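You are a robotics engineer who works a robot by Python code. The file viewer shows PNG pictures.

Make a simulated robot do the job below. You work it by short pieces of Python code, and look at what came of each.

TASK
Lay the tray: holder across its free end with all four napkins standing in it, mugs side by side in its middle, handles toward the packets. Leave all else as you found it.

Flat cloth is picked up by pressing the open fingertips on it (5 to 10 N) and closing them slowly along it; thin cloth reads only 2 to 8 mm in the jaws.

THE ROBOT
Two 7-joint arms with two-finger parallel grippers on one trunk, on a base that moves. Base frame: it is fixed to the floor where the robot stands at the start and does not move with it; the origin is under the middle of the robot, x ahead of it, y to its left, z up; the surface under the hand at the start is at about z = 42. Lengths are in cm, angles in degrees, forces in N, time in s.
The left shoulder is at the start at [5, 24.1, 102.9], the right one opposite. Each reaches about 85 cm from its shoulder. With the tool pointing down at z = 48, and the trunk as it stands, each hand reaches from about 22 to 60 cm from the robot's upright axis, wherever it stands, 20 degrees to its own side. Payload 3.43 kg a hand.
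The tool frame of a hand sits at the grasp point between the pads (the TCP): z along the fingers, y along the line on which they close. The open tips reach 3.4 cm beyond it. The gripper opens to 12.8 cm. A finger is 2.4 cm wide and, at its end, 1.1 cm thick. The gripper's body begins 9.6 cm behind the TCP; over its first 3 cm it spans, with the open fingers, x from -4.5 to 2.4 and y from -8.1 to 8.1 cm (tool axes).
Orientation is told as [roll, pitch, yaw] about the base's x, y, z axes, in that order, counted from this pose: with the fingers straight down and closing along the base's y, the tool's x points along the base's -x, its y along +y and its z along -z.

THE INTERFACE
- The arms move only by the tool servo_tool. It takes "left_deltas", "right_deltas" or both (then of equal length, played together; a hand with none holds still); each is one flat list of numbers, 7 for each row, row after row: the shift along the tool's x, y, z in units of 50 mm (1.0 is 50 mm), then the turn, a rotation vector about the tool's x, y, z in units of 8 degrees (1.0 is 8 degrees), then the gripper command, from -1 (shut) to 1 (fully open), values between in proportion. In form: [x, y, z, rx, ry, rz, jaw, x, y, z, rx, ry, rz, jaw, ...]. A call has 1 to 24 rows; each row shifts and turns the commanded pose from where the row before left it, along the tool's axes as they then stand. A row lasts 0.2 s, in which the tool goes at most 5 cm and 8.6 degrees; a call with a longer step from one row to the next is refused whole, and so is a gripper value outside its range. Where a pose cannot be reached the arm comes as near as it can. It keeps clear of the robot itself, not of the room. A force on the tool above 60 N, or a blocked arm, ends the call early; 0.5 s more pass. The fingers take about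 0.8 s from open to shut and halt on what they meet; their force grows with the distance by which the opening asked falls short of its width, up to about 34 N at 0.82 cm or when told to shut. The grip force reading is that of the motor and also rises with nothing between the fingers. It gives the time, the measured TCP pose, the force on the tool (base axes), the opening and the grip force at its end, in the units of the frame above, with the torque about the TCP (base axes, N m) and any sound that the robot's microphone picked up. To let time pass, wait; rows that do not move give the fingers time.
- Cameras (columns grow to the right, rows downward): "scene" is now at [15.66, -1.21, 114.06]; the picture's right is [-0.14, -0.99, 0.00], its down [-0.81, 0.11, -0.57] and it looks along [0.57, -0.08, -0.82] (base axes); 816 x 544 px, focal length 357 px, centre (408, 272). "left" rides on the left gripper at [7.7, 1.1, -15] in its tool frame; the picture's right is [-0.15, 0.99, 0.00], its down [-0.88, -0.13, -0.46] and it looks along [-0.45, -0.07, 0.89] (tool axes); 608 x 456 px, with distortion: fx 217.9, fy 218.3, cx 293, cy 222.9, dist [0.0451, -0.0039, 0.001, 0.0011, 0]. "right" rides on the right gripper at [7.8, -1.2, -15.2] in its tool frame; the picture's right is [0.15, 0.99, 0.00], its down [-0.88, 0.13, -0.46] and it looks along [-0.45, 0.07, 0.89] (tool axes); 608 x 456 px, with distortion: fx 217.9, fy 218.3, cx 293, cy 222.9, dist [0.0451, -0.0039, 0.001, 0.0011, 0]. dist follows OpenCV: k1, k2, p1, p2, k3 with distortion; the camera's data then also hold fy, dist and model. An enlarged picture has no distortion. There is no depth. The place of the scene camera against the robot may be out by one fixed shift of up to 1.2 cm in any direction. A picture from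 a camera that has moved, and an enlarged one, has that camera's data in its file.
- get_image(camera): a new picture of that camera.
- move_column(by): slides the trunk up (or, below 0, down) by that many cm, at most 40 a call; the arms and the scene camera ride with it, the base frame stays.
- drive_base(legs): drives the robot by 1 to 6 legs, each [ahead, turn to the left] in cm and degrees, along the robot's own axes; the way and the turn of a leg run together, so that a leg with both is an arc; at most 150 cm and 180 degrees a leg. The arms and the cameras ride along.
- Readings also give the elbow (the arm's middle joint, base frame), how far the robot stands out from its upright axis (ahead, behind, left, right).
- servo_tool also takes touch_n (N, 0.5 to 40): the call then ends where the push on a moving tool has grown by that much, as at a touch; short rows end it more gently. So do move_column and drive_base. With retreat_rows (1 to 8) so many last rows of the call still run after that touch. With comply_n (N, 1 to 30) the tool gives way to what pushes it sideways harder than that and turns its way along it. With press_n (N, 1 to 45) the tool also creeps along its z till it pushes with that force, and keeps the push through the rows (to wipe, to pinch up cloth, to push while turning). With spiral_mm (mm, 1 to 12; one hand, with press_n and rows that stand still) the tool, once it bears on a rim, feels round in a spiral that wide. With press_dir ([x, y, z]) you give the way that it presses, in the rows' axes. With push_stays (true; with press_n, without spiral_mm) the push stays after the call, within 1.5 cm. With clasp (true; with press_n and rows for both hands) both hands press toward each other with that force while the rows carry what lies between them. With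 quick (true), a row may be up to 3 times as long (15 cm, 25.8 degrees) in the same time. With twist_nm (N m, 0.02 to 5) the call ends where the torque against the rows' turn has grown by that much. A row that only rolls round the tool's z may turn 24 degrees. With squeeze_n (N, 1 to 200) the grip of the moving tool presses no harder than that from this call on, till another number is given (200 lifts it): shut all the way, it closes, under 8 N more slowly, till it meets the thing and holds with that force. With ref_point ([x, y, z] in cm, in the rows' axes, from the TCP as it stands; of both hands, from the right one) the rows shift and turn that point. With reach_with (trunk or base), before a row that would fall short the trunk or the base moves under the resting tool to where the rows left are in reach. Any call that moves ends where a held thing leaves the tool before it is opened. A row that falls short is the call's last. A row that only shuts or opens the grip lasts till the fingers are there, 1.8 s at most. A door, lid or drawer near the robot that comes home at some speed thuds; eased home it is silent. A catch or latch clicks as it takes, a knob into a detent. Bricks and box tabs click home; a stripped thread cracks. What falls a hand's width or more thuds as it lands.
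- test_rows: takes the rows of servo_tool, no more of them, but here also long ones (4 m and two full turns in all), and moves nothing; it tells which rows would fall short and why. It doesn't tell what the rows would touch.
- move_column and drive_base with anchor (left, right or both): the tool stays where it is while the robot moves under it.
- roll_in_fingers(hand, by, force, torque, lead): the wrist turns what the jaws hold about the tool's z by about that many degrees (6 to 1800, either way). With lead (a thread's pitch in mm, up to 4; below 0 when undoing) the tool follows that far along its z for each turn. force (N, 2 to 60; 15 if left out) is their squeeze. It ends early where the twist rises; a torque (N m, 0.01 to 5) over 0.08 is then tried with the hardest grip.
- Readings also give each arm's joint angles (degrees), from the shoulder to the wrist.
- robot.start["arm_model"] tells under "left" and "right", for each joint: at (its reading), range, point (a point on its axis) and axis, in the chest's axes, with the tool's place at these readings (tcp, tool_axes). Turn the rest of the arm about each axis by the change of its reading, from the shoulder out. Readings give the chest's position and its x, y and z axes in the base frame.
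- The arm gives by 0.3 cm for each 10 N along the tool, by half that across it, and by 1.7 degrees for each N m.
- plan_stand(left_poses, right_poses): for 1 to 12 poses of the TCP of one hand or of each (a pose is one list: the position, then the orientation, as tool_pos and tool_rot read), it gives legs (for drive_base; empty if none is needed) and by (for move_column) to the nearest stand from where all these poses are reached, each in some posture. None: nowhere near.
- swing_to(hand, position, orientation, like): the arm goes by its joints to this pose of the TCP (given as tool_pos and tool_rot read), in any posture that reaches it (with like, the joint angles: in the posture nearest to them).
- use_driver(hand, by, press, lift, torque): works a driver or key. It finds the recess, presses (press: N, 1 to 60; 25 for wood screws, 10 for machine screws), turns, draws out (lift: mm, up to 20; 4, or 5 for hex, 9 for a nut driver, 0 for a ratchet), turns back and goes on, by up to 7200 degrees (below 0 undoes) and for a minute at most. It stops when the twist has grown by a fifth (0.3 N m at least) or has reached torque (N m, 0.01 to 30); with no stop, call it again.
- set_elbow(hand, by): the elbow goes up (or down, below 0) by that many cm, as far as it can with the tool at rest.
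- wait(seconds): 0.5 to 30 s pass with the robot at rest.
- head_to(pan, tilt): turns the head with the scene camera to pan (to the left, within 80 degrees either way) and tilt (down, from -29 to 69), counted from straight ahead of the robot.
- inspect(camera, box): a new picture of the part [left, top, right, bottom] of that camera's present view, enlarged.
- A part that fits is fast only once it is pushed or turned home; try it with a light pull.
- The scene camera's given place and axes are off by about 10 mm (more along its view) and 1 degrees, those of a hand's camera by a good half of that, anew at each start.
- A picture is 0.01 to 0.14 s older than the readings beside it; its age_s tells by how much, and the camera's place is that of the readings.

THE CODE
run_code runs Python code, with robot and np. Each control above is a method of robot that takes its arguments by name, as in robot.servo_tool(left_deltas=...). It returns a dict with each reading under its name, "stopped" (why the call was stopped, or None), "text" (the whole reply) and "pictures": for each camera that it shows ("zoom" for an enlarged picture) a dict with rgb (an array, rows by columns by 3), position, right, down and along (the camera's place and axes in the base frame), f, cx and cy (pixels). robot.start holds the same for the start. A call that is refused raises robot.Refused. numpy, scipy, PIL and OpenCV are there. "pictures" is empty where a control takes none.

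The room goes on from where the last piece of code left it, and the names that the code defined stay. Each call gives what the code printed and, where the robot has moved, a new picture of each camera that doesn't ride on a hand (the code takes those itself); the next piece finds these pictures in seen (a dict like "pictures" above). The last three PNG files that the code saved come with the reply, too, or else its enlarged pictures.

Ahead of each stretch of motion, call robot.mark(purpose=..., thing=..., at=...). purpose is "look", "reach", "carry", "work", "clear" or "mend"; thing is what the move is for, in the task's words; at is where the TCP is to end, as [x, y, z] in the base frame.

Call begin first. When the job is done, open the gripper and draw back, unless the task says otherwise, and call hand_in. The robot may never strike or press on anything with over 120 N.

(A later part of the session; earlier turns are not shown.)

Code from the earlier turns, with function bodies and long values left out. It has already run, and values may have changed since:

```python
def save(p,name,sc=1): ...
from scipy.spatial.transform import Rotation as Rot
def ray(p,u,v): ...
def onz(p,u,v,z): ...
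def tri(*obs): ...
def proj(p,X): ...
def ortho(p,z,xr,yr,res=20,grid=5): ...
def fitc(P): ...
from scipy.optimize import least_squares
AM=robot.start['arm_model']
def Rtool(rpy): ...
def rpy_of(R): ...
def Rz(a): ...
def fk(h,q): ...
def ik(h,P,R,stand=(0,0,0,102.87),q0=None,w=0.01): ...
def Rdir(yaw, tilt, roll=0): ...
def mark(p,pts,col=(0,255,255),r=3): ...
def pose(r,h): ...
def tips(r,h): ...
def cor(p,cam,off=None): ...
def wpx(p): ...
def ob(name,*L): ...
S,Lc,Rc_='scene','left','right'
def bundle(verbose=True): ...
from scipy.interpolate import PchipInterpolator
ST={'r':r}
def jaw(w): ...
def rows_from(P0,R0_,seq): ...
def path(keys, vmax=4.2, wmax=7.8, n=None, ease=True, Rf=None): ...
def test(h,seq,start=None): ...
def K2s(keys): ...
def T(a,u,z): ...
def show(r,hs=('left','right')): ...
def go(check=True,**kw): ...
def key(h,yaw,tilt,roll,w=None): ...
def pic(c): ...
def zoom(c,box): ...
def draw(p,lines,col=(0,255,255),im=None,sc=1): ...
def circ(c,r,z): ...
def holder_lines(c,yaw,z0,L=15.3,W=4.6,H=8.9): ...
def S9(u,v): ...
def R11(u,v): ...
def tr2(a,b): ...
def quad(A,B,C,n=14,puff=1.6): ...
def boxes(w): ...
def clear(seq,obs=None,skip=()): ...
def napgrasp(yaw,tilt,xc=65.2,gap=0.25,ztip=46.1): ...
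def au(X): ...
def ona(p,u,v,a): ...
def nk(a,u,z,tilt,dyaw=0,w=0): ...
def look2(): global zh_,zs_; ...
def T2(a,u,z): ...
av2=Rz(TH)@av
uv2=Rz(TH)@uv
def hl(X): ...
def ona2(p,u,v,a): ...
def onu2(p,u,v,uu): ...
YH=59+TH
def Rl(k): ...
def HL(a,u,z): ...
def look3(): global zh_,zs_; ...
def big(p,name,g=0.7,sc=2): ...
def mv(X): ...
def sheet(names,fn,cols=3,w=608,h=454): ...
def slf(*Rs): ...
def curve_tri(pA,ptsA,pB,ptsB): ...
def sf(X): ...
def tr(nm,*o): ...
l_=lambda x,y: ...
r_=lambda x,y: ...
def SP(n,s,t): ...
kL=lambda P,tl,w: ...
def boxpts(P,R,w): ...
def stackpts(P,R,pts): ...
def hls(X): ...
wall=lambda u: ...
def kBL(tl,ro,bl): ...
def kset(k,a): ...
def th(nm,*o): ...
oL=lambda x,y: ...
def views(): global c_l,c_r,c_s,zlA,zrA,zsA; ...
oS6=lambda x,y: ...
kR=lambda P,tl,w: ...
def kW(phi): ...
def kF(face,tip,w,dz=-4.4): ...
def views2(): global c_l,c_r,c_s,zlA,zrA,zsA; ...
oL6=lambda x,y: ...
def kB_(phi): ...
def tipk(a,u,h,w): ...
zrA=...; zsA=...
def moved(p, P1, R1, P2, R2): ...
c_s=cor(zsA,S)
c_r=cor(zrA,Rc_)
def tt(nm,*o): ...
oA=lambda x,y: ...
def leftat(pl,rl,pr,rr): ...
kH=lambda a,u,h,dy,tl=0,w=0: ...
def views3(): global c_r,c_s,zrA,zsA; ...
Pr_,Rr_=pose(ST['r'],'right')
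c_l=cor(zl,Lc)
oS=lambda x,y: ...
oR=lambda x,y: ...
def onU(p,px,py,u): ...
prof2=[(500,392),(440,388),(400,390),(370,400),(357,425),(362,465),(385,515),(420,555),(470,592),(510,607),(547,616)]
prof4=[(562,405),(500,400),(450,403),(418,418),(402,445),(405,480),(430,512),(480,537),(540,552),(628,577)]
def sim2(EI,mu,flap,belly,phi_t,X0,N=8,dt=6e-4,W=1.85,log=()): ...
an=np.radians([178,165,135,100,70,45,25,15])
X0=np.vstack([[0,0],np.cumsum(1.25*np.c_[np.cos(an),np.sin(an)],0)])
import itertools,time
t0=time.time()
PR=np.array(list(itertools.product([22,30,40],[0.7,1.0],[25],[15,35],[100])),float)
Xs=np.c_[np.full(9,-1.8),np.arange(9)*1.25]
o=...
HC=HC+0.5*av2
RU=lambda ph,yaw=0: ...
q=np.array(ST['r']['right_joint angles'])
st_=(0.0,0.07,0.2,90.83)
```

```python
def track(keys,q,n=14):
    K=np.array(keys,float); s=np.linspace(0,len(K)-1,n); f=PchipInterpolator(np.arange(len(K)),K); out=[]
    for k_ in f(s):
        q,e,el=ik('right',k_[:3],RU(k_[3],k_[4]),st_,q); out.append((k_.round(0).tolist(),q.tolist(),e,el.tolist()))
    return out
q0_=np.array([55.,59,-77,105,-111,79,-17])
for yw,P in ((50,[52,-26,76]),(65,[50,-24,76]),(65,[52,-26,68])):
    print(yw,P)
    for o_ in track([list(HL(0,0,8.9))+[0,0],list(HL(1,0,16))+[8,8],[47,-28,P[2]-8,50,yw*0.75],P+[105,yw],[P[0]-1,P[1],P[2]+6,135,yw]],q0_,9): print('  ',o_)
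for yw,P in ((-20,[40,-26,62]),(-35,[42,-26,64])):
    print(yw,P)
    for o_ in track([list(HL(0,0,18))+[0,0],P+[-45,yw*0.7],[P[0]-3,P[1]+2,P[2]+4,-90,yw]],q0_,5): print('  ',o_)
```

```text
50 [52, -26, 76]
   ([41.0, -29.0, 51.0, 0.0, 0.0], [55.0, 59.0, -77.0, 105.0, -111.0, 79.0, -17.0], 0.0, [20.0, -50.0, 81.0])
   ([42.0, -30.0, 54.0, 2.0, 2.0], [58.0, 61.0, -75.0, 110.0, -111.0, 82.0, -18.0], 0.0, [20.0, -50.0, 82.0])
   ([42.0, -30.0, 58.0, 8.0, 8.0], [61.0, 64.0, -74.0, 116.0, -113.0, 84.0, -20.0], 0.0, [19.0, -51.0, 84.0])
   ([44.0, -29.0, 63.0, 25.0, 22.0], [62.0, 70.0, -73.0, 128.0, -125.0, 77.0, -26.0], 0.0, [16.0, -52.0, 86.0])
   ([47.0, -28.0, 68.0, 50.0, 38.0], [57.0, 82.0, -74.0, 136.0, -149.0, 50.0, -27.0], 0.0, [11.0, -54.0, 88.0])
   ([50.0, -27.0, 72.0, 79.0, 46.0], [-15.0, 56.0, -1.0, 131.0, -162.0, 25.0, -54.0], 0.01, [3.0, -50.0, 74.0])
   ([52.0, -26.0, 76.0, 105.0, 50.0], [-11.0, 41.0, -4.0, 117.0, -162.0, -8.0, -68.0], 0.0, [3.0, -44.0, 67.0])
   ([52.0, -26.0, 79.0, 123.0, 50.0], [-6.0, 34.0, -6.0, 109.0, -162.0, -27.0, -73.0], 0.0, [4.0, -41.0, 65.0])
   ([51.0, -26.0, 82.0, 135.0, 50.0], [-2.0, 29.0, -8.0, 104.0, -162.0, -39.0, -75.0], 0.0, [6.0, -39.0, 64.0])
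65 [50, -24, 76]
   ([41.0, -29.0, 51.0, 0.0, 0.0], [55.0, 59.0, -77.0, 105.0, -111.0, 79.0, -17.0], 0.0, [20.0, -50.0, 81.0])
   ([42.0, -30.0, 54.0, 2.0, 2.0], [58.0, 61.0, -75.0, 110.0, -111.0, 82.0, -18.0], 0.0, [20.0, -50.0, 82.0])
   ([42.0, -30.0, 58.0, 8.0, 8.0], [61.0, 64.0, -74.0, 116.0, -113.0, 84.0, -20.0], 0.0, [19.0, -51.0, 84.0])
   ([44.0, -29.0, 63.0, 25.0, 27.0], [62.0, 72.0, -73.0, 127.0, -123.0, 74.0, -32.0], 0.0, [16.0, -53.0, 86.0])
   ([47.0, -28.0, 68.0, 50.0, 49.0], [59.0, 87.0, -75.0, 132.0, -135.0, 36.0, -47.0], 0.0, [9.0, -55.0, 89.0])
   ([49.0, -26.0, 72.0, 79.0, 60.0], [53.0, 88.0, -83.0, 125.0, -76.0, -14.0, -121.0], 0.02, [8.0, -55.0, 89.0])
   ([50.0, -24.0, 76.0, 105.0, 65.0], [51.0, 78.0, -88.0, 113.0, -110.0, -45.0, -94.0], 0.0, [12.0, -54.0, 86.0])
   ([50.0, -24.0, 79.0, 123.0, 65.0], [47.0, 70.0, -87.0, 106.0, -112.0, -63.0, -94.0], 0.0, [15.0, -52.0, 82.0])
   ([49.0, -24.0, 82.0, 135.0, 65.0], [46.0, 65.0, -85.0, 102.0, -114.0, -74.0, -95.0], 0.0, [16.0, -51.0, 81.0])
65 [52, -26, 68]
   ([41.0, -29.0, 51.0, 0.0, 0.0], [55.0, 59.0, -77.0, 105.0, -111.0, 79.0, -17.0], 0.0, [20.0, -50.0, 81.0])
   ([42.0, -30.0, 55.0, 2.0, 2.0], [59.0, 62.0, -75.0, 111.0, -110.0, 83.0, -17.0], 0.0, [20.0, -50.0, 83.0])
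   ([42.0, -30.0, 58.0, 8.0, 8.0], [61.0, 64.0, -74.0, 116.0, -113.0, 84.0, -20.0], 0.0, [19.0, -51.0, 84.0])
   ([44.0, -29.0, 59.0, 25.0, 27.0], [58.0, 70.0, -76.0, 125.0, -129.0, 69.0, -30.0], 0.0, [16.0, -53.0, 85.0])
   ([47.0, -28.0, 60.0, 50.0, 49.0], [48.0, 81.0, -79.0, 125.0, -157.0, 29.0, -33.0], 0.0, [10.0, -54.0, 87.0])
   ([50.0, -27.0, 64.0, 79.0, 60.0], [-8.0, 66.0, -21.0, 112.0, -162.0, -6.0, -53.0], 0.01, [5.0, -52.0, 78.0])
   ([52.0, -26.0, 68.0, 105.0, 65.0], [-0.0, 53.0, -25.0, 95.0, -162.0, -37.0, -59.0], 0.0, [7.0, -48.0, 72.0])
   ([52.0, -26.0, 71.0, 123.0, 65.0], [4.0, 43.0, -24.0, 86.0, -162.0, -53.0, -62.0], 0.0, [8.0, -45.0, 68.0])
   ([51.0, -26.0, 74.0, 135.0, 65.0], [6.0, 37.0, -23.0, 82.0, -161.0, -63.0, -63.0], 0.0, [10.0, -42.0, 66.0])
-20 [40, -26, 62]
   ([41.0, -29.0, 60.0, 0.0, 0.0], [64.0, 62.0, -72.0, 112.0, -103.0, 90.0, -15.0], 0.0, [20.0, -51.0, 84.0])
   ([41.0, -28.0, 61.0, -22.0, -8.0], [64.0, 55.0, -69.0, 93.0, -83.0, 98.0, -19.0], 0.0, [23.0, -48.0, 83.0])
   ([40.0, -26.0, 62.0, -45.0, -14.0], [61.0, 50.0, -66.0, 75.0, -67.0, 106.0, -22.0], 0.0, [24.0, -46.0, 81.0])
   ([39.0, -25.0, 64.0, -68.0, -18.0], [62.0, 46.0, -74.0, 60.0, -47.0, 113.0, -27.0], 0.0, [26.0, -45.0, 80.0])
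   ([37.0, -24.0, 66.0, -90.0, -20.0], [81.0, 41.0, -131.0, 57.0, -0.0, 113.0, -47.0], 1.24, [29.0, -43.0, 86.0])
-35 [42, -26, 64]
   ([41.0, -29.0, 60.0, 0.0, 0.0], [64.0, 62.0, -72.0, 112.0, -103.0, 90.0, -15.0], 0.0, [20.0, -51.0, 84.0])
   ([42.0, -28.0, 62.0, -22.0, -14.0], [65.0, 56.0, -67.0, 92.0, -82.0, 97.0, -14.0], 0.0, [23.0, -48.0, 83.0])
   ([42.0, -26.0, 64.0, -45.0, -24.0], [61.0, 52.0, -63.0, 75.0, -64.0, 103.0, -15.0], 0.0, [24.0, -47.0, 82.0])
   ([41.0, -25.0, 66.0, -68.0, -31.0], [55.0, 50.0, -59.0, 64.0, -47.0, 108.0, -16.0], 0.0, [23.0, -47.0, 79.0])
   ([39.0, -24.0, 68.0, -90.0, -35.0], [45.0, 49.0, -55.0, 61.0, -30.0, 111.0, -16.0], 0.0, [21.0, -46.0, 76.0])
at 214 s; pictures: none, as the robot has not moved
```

```python
RG=lambda ph,yaw=0,tl=0: Rz(yaw)@Rot.from_rotvec(-uv2*np.radians(ph)).as_matrix()@Rdir(YH,tl,180)
def track(keys,q,tl,n=14):
    K=np.array(keys,float); s=np.linspace(0,len(K)-1,n); f=PchipInterpolator(np.arange(len(K)),K); out=[]
    for k_ in f(s):
        q,e,el=ik('right',k_[:3],RG(k_[3],k_[4],tl),st_,q); out.append((k_.round(0).tolist(),q.tolist(),e,el.tolist()))
    return out
for tl,P,yw in ((55,[48,-24,66],10),(55,[50,-24,64],0),(40,[50,-24,68],20)):
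    print(tl,P,yw)
    qq=q0_.copy()
    for t_ in np.linspace(0,tl,4): qq=ik('right',HL(0,-3,7),RG(0,0,t_),st_,qq)[0]
    for o_ in track([list(HL(0,-3,7))+[0,0],list(HL(0,-2,14))+[8,0],[P[0]-3,P[1]-3,P[2]-4,50,yw*0.6],P+[105,yw],[P[0],P[1],P[2]+4,135,yw]],qq,tl,9): print('  ',o_)
    for o_ in track([list(HL(0,-2,16))+[0,0],[42,-26,62,-45,-15],[42,-24,64,-90,-35]],qq,tl,5): print('  far',o_)
```

```text
55 [48, -24, 66] 10
   ([40.0, -32.0, 49.0, 0.0, 0.0], [13.0, 75.0, -53.0, 89.0, -29.0, 39.0, -109.0], 0.0, [9.0, -54.0, 82.0])
   ([40.0, -32.0, 53.0, 2.0, 0.0], [13.0, 80.0, -52.0, 96.0, -28.0, 36.0, -109.0], 0.0, [8.0, -54.0, 85.0])
   ([41.0, -31.0, 56.0, 8.0, 0.0], [12.0, 86.0, -51.0, 104.0, -24.0, 29.0, -113.0], 0.0, [7.0, -55.0, 87.0])
   ([42.0, -29.0, 59.0, 25.0, 2.0], [11.0, 88.0, -49.0, 112.0, -16.0, 18.0, -133.0], 0.0, [7.0, -55.0, 89.0])
   ([45.0, -27.0, 62.0, 50.0, 6.0], [-21.0, 77.0, -12.0, 117.0, -22.0, 9.0, -155.0], 0.01, [4.0, -54.0, 83.0])
   ([47.0, -25.0, 64.0, 79.0, 9.0], [-21.0, 50.0, -1.0, 113.0, -48.0, 19.0, -170.0], 0.0, [-0.0, -48.0, 71.0])
   ([48.0, -24.0, 66.0, 105.0, 10.0], [-7.0, 3.0, 27.0, 113.0, -90.0, 63.0, -170.0], 4.31, [3.0, -26.0, 60.0])
   ([48.0, -24.0, 68.0, 123.0, 10.0], [-8.0, 11.0, 21.0, 120.0, -90.0, 53.0, -170.0], 10.33, [3.0, -30.0, 61.0])
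   ([48.0, -24.0, 70.0, 135.0, 10.0], [3.0, 57.0, -34.0, 94.0, -156.0, -52.0, -101.0], 0.01, [8.0, -49.0, 73.0])
  far ([41.0, -31.0, 58.0, 0.0, 0.0], [17.0, 86.0, -50.0, 103.0, -30.0, 37.0, -98.0], 0.0, [7.0, -55.0, 88.0])
  far ([42.0, -28.0, 60.0, -22.0, -7.0], [25.0, 81.0, -52.0, 101.0, -36.0, 46.0, -67.0], 0.0, [9.0, -54.0, 86.0])
  far ([42.0, -26.0, 62.0, -45.0, -15.0], [27.0, 78.0, -53.0, 97.0, -28.0, 51.0, -51.0], 0.0, [10.0, -54.0, 84.0])
  far ([42.0, -25.0, 63.0, -68.0, -24.0], [22.0, 76.0, -53.0, 96.0, -12.0, 51.0, -45.0], 0.0, [10.0, -54.0, 83.0])
  far ([42.0, -24.0, 64.0, -90.0, -35.0], [12.0, 74.0, -51.0, 98.0, 10.0, 50.0, -47.0], 0.0, [8.0, -53.0, 81.0])
55 [50, -24, 64] 0
   ([40.0, -32.0, 49.0, 0.0, 0.0], [13.0, 75.0, -53.0, 89.0, -29.0, 39.0, -109.0], 0.0, [9.0, -54.0, 82.0])
   ([40.0, -32.0, 53.0, 2.0, 0.0], [13.0, 81.0, -52.0, 97.0, -28.0, 36.0, -108.0], 0.0, [8.0, -54.0, 85.0])
   ([41.0, -31.0, 56.0, 8.0, 0.0], [12.0, 86.0, -51.0, 104.0, -24.0, 29.0, -113.0], 0.0, [7.0, -55.0, 87.0])
   ([43.0, -29.0, 58.0, 25.0, 0.0], [9.0, 86.0, -46.0, 111.0, -20.0, 15.0, -129.0], 0.0, [7.0, -55.0, 87.0])
   ([47.0, -27.0, 60.0, 50.0, 0.0], [-10.0, 73.0, -24.0, 115.0, -33.0, 2.0, -145.0], 0.0, [5.0, -53.0, 81.0])
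   ([49.0, -25.0, 62.0, 79.0, 0.0], [-18.0, 46.0, -8.0, 112.0, -52.0, 7.0, -170.0], 0.0, [0.0, -46.0, 70.0])
   ([50.0, -24.0, 64.0, 105.0, 0.0], [-14.0, 14.0, 11.0, 114.0, -90.0, 33.0, -170.0], 4.59, [-0.0, -32.0, 61.0])
   ([50.0, -24.0, 66.0, 123.0, 0.0], [-1.0, 53.0, -34.0, 98.0, -141.0, -40.0, -112.0], 0.01, [7.0, -48.0, 71.0])
   ([50.0, -24.0, 68.0, 135.0, 0.0], [2.0, 52.0, -35.0, 94.0, -148.0, -47.0, -115.0], 0.0, [8.0, -48.0, 71.0])
  far ([41.0, -31.0, 58.0, 0.0, 0.0], [17.0, 86.0, -50.0, 103.0, -30.0, 37.0, -98.0], 0.0, [7.0, -55.0, 88.0])
  far ([42.0, -28.0, 60.0, -22.0, -7.0], [25.0, 81.0, -52.0, 101.0, -36.0, 46.0, -67.0], 0.0, [9.0, -54.0, 86.0])
  far ([42.0, -26.0, 62.0, -45.0, -15.0], [27.0, 78.0, -53.0, 97.0, -28.0, 51.0, -51.0], 0.0, [10.0, -54.0, 84.0])
  far ([42.0, -25.0, 63.0, -68.0, -24.0], [22.0, 76.0, -53.0, 96.0, -12.0, 51.0, -45.0], 0.0, [10.0, -54.0, 83.0])
  far ([42.0, -24.0, 64.0, -90.0, -35.0], [12.0, 74.0, -51.0, 98.0, 10.0, 50.0, -47.0], 0.0, [8.0, -53.0, 81.0])
40 [50, -24, 68] 20
   ([40.0, -32.0, 49.0, 0.0, 0.0], [31.0, 78.0, -68.0, 99.0, -60.0, 33.0, -76.0], 0.0, [10.0, -54.0, 84.0])
   ([40.0, -32.0, 52.0, 2.0, 0.0], [33.0, 83.0, -67.0, 105.0, -63.0, 32.0, -70.0], 0.0, [9.0, -55.0, 86.0])
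   ([41.0, -31.0, 56.0, 8.0, 0.0], [34.0, 87.0, -66.0, 113.0, -71.0, 29.0, -63.0], 0.0, [8.0, -55.0, 89.0])
   ([43.0, -29.0, 60.0, 25.0, 5.0], [36.0, 89.0, -64.0, 121.0, -94.0, 21.0, -52.0], 0.0, [7.0, -55.0, 89.0])
   ([47.0, -27.0, 64.0, 50.0, 12.0], [11.0, 85.0, -41.0, 124.0, -148.0, 11.0, -23.0], 0.02, [7.0, -55.0, 87.0])
   ([49.0, -25.0, 66.0, 79.0, 17.0], [-15.0, 61.0, -12.0, 119.0, -162.0, -0.0, -49.0], 0.0, [3.0, -51.0, 76.0])
   ([50.0, -24.0, 68.0, 105.0, 20.0], [-10.0, 50.0, -17.0, 106.0, -162.0, -25.0, -74.0], 0.0, [4.0, -48.0, 71.0])
   ([50.0, -24.0, 70.0, 123.0, 20.0], [-3.0, 47.0, -22.0, 96.0, -162.0, -42.0, -86.0], 0.0, [6.0, -46.0, 69.0])
   ([50.0, -24.0, 72.0, 135.0, 20.0], [3.0, 46.0, -26.0, 90.0, -162.0, -54.0, -93.0], 0.0, [8.0, -46.0, 69.0])
  far ([41.0, -31.0, 58.0, 0.0, 0.0], [37.0, 86.0, -63.0, 110.0, -64.0, 40.0, -62.0], 0.0, [8.0, -55.0, 88.0])
  far ([42.0, -28.0, 60.0, -22.0, -7.0], [43.0, 78.0, -62.0, 101.0, -57.0, 57.0, -46.0], 0.0, [12.0, -54.0, 85.0])
  far ([42.0, -26.0, 62.0, -45.0, -15.0], [43.0, 72.0, -61.0, 92.0, -43.0, 65.0, -36.0], 0.0, [14.0, -53.0, 83.0])
  far ([42.0, -25.0, 63.0, -68.0, -24.0], [37.0, 70.0, -60.0, 86.0, -26.0, 68.0, -32.0], 0.0, [13.0, -52.0, 82.0])
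  far ([42.0, -24.0, 64.0, -90.0, -35.0], [26.0, 68.0, -58.0, 84.0, -5.0, 67.0, -33.0], 0.0, [12.0, -52.0, 79.0])
at 214 s; pictures: none, as the robot has not moved
```

```python
def ikfree(P,ph,q,yw,q5=-110,q3=-80):
    c=np.array([st_[0],st_[1],st_[3]]);Rc=Rz(st_[2])
    def f(x):
        p,r,_=fk('right',x[:7]); R=Rc.T@RU(ph,x[7])
        return np.r_[p-Rc.T@(np.array(P)-c),Rot.from_matrix(r@R.T).as_rotvec()*30,0.01*(x[4]-q5),0.01*(x[2]-q3)]
    s=least_squares(f,np.r_[q,yw]); return s.x[:7],s.x[7]
qq=q0_.copy(); yw=0
for P,ph in ((HL(0,0,16),5),([43,-29,62],20),([46,-28,66],40),([48,-27,69],55),([50,-26,72],70),([51,-25,75],85),([52,-25,78],100),([52,-25,81],115),([51,-25,84],130)):
    qq,yw=ikfree(P,ph,qq,yw); print(np.round(P),ph,qq.round(0),round(yw))
RUk=lambda k_: RU(k_[3],k_[4])
keysUp=[list(HL(0,0,8.9))+[0,0,0,0],list(HL(0.3,0,14.5))+[3,6,0,0],[44,-29,62,22,34,0,0],[48,-27,69,55,58,0,0],[51,-25,75,85,64,0,0],[52,-25,79,106,67,0,0]]
sq=path(keysUp,Rf=RUk); print(len(sq))
P_,R_=pose(ST['r'],'right')
pre=[(HL(0,0,8.9),RU(0),jaw(5.5))]
print(test('right',pre+sq+[(np.array([52,-25,82.]),RU(120,68),-1),(np.array([51,-25,84.]),RU(134,69),-1)]))
```

```text
[ 41. -29.  58.] 5 [  67.   63.  -80.  115. -109.   85.    2.] -13
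[ 43 -29  62] 20 [  69.   75.  -80.  124. -110.   66.  -61.] 49
[ 46 -28  66] 40 [  67.   84.  -80.  126. -110.   42.  -74.] 58
[ 48 -27  69] 55 [  63.   88.  -80.  125. -110.   22.  -79.] 61
[ 50 -26  72] 70 [  59.   87.  -80.  122. -110.    3.  -83.] 63
[ 51 -25  75] 85 [  54.   85.  -80.  119. -110.  -16.  -86.] 65
[ 52 -25  78] 100 [  50.   80.  -80.  114. -110.  -34.  -89.] 64
[ 52 -25  81] 115 [  48.   75.  -80.  109. -110.  -50.  -92.] 64
[ 51 -25  84] 130 [  47.   69.  -80.  106. -110.  -65.  -95.] 63
20
every row is in reach
at 214 s; pictures: scene
```

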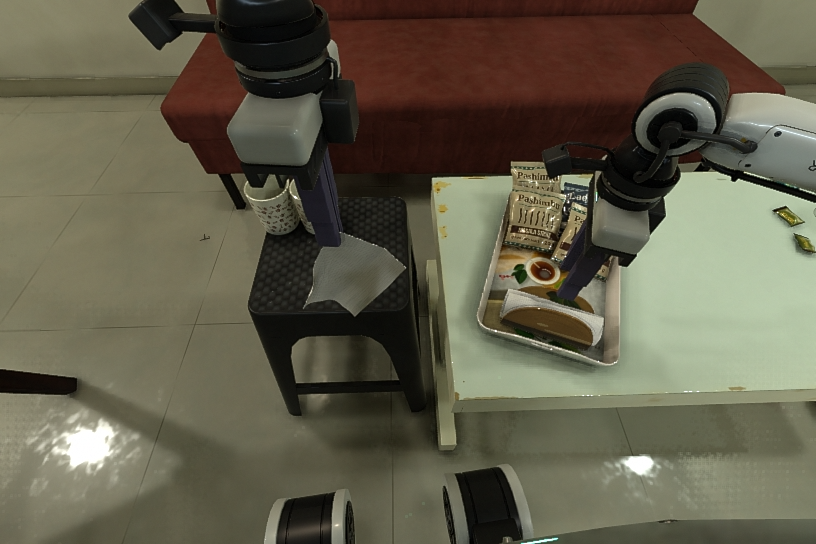

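```python
robot.mark(purpose='mend',thing='holder',at=list(map(float,HL(0,0,8.9))))
seq=[(HL(0,0.9,16.8),RU(0),jaw(6.2)),(HL(0,0.6,15.2),RU(0),jaw(6.2)),(HL(0,0.3,13.2),RU(0),jaw(6.2)),(HL(0,0.1,11.0),RU(0),jaw(6.2)),(HL(0,0,9.4),RU(0),jaw(6.2)),(HL(0,0,8.9),RU(0),jaw(5.6)),(HL(0,0,8.9),RU(0),-1)]
r=go(right=seq,squeeze_n=22)
views3()
```

```text
t 216.1 stopped None chest [-0.02, 0.07, 90.84] base [0.13, 0.39, 0.2]
right [41.29, -29.75, 51.01] [-0.1, 0.0, -116.5] F [0.1, -0.1, -0.3] T [0.01, -0.02, -0.01] open 4.53 grip 19.7 q [55.0, 59.0, -76.1, 105.5, -111.4, 79.1, -17.2]
["right joints allow a turn about the tool's z of: [190.0, -150.0]"]
TCP [-0.   -0.31  8.91]
at 216 s; pictures: scene, zs.png, zr.png
```

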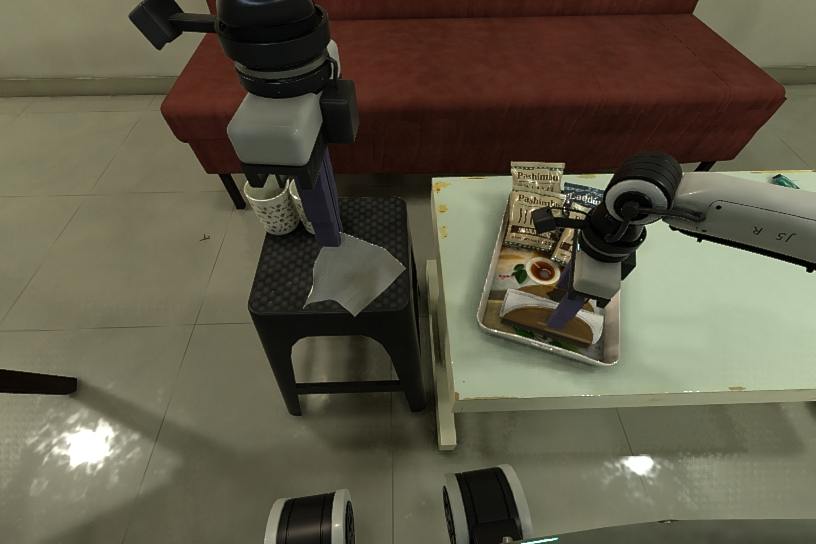

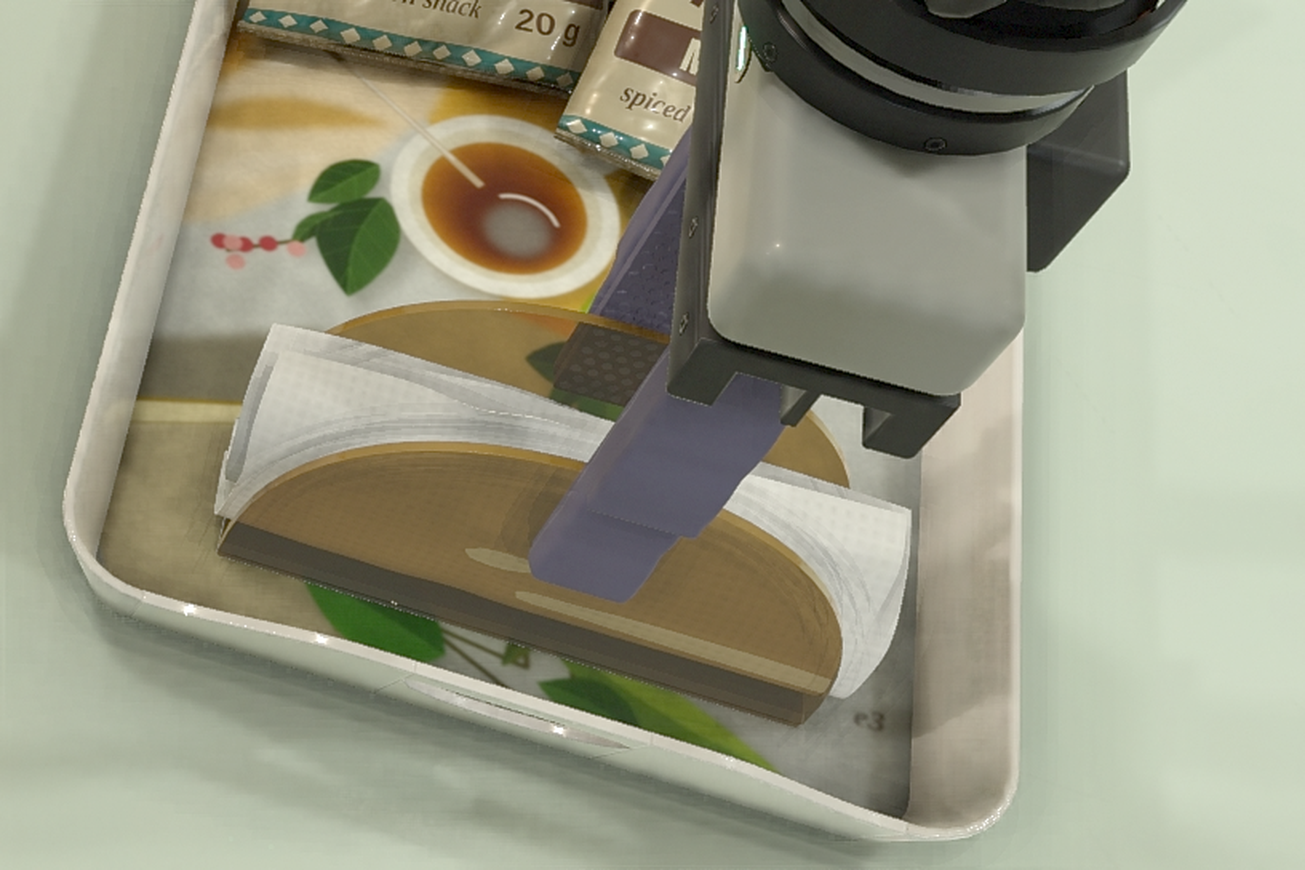

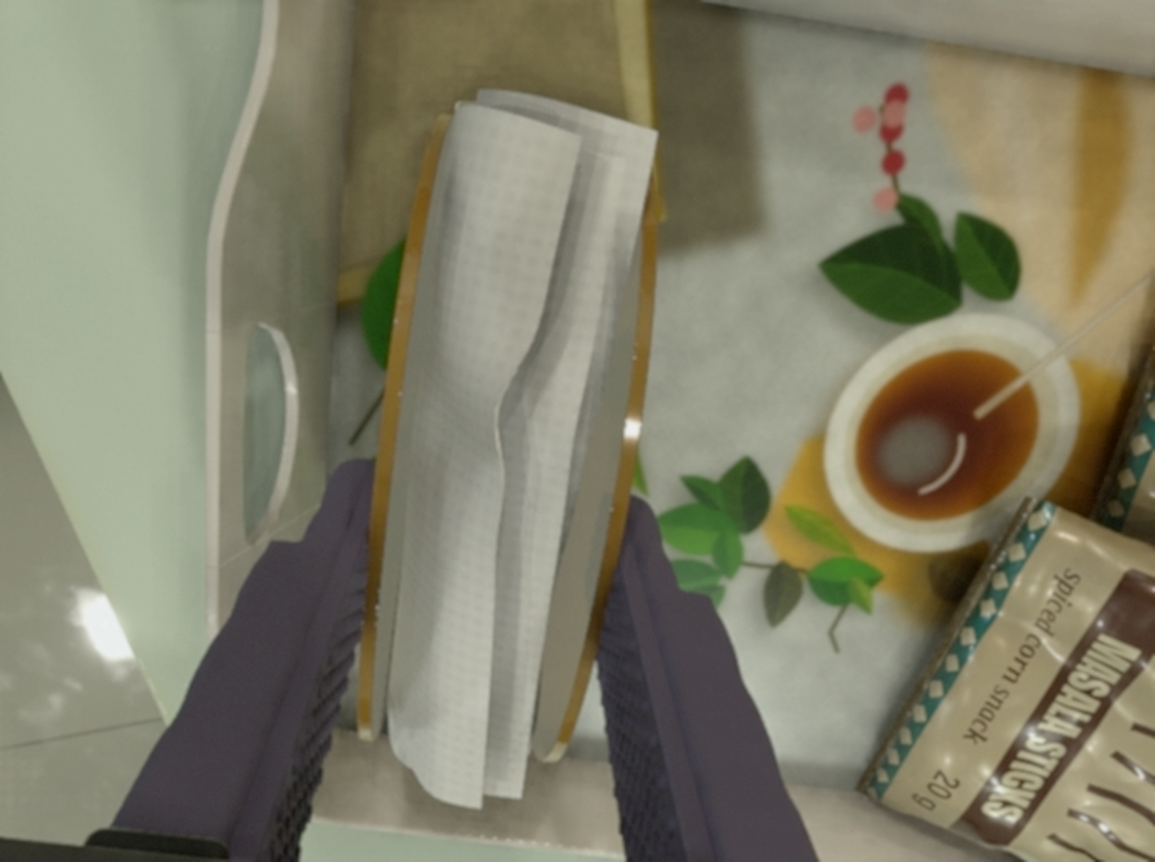

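```python
PG,RGr=pose(ST['r'],'right')
keysUp=[list(PG)+[0,0,0,0],list(PG+[0.3,0,5.6])+[3,6,0,0],[44,-29,62,22,34,0,0],[48,-27,69,55,58,0,0],[51,-25,75,85,64,0,0],[52,-25,78,103,65,0,0]]
sq=path(keysUp,Rf=RUk); print(len(sq))
robot.mark(purpose='mend',thing='napkins',at=[52,-25,78])
r=go(right=sq)
def viewsT(box=[380,60,720,290]):
    global zsA,zrA,c_s,c_r,Pr_,Rr_
    zsA=zoom('scene',box); big(zsA,'zs.png',0.6,1.6)
    zrA=zoom('right',[220,90,400,290]); big(zrA,'zr.png',0.7,1.9)
    c_s=cor(zsA,S); c_r=cor(zrA,Rc_); Pr_,Rr_=pose(ST['r'],'right')
viewsT()
```

```text
19
t 220.8 stopped None chest [-0.02, 0.07, 90.87] base [0.13, 0.39, 0.2]
right [51.89, -24.72, 78.07] [103.0, -0.1, -51.4] F [0.4, 0.2, -0.3] T [-0.03, 0.02, 0.02] open 4.53 grip 20.1 q [-0.8, 62.6, -16.7, 112.3, -154.4, -20.6, -56.8]
["right joints allow a turn about the tool's z of: [260.0, -120.0]"]
at 222 s; pictures: scene, zs.png, zr.png
```

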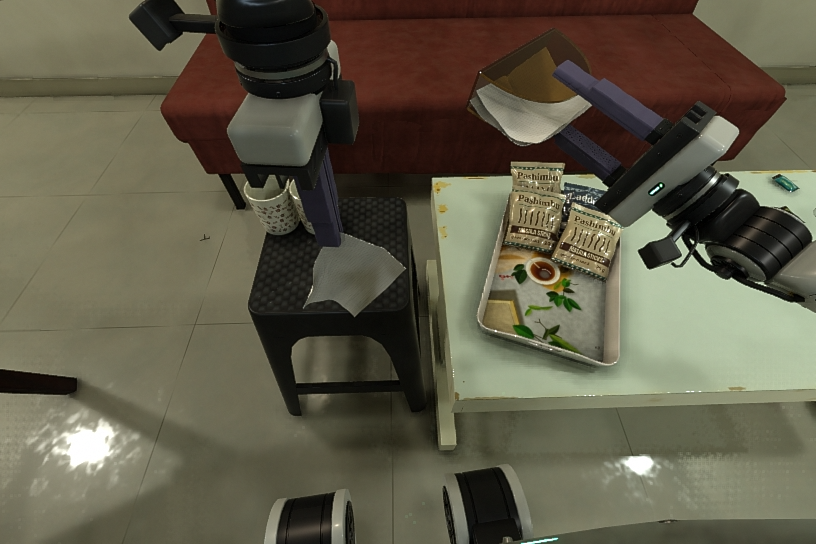

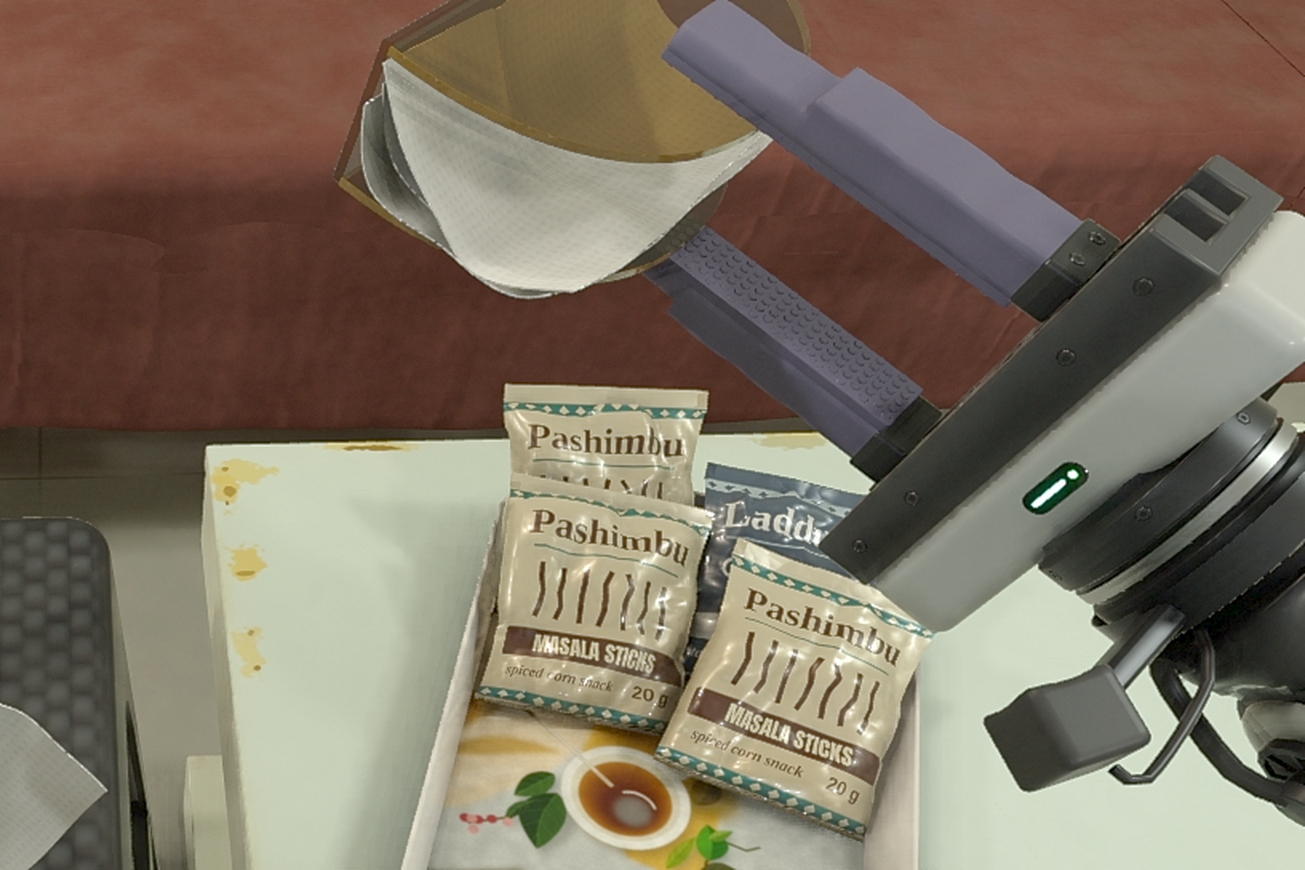

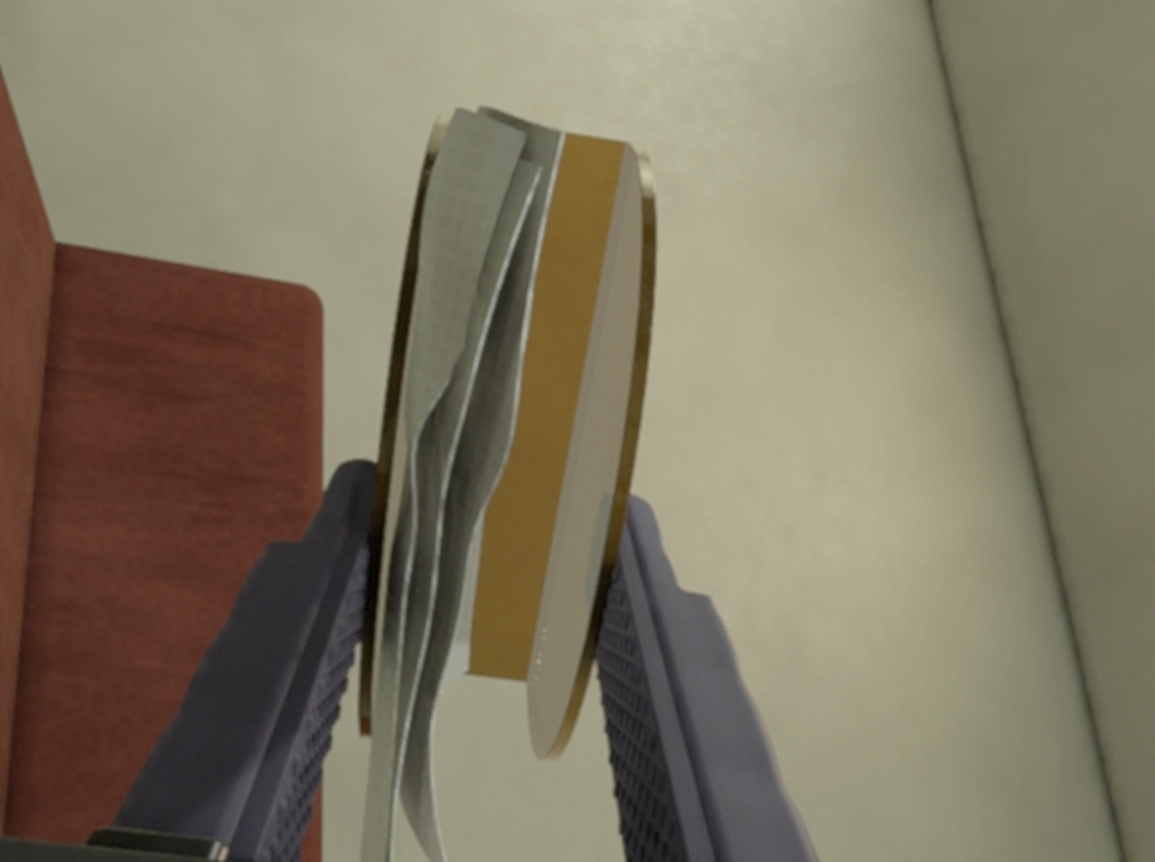

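```python
BT=[450,15,630,155]
viewsT(BT)
```

```text
at 222 s; pictures: zs.png, zr.png
```

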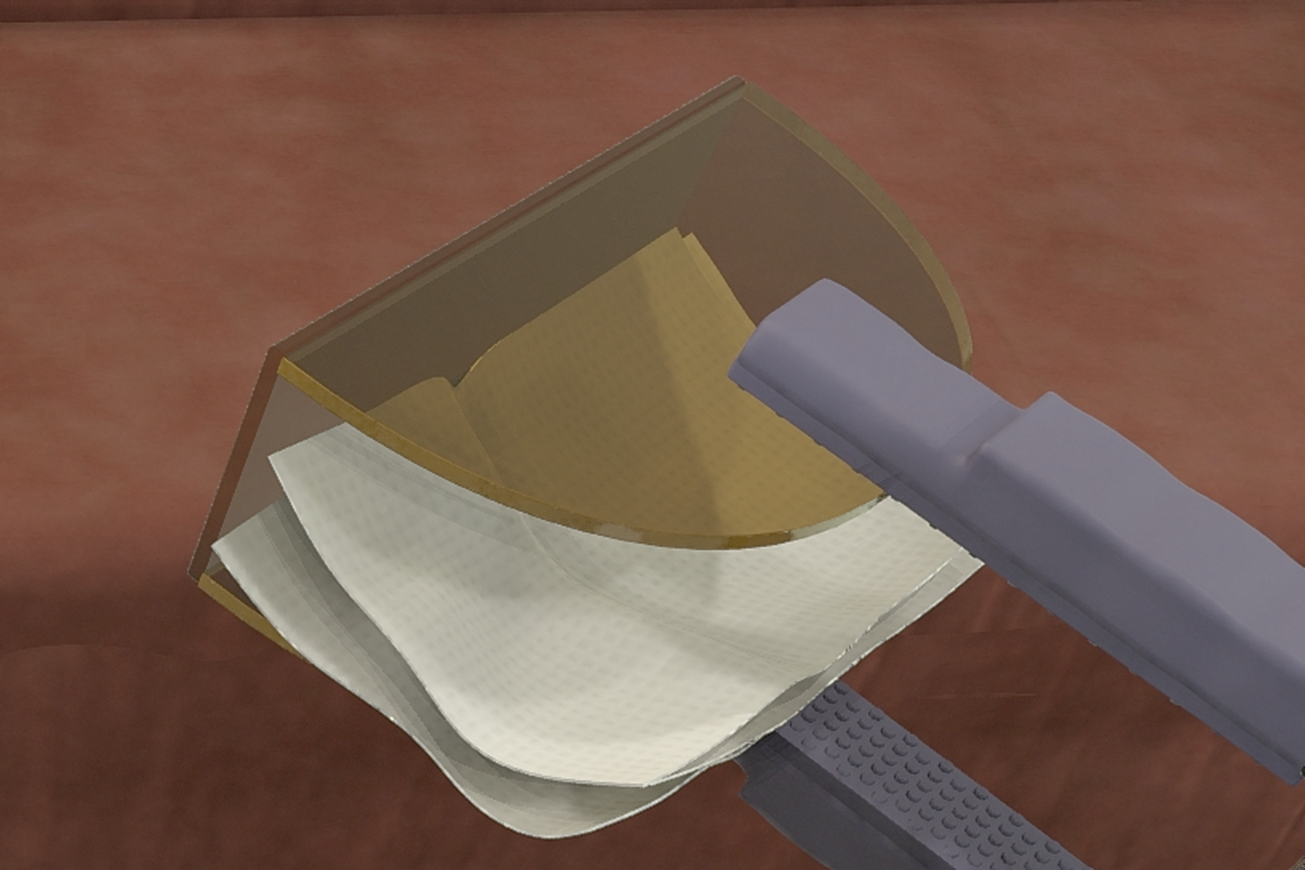

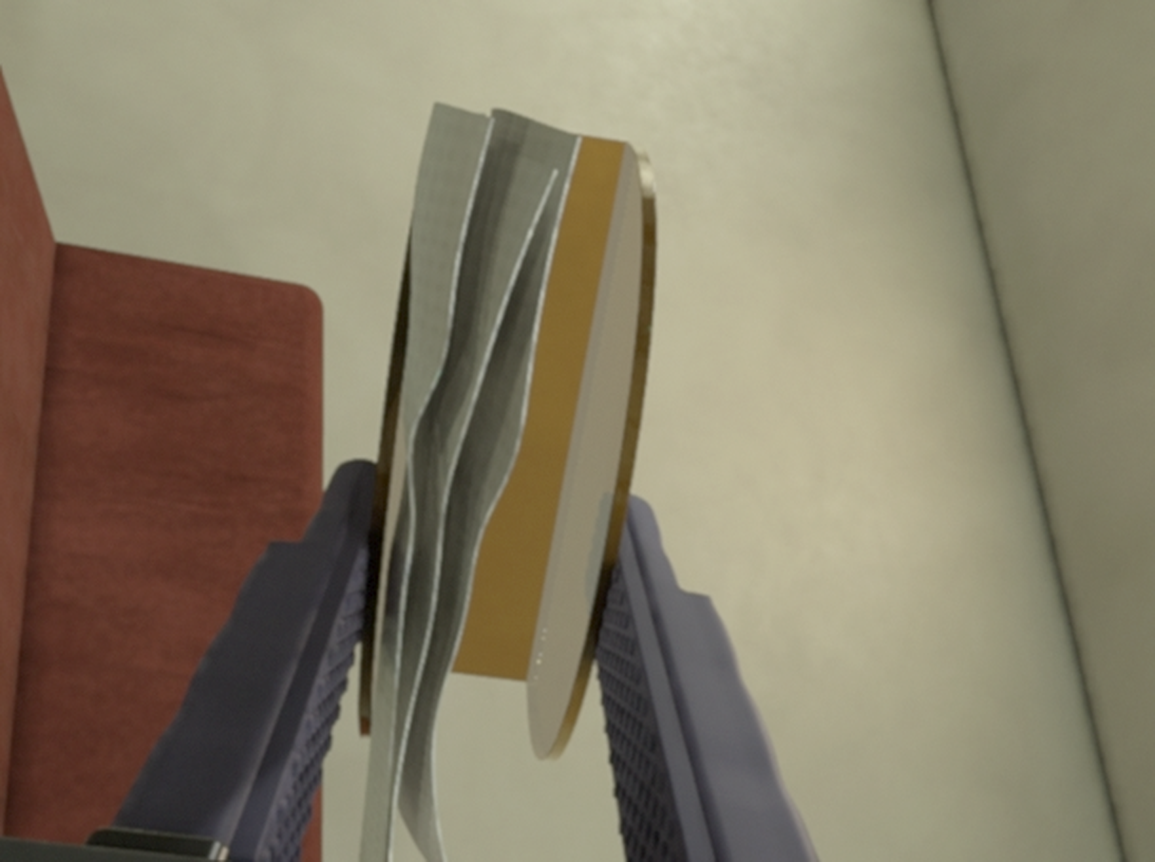

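```python
viewsT(BT); print(zsA.get('age_s'))
```

```text
0.033
at 222 s; pictures: zs.png, zr.png
```

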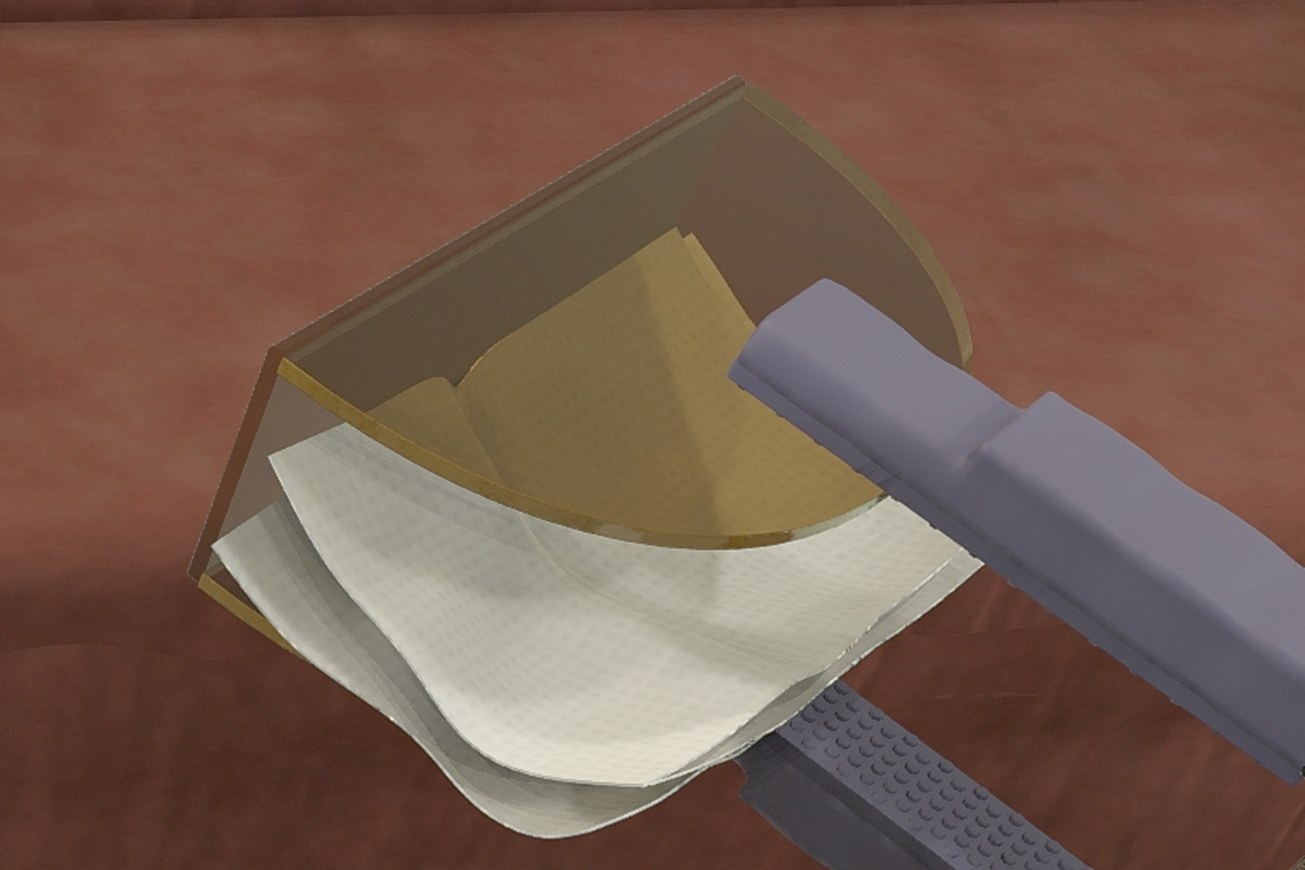

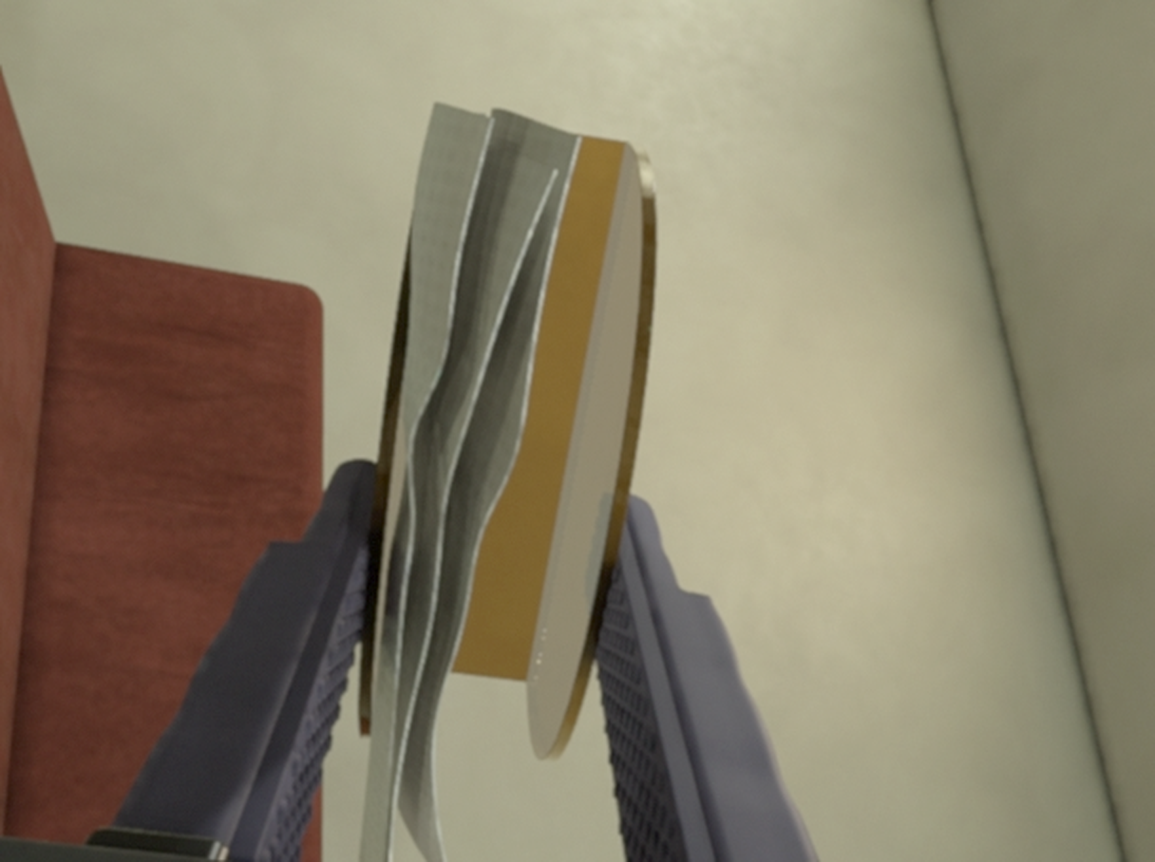

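```python
P_,R_=pose(ST['r'],'right')
keysB=[list(P_)+[103,65,0,0],[48,-27,70,55,55,0,0],[44,-28,65,12,30,0,0],[41,-27,63,-20,8,0,0],[40,-26,63,-45,-6,0,0]]
sq=path(keysB,Rf=RUk,wmax=8.2); print(len(sq))
robot.mark(purpose='mend',thing='napkins',at=[40,-26,63])
r=go(right=sq)
viewsT([440,240,680,420])
```

```text
22
t 226.8 stopped None chest [-0.02, 0.07, 90.82] base [0.13, 0.39, 0.2]
right [39.98, -25.87, 62.9] [-44.7, 0.1, -122.3] F [-0.4, 0.1, -0.9] T [-0.05, -0.06, -0.02] open 4.53 grip 19.3 q [67.1, 47.0, -72.9, 73.2, -66.1, 109.1, -28.0]
["right joints allow a turn about the tool's z of: [210.0, -140.0]"]
at 227 s; pictures: scene, zs.png, zr.png
```

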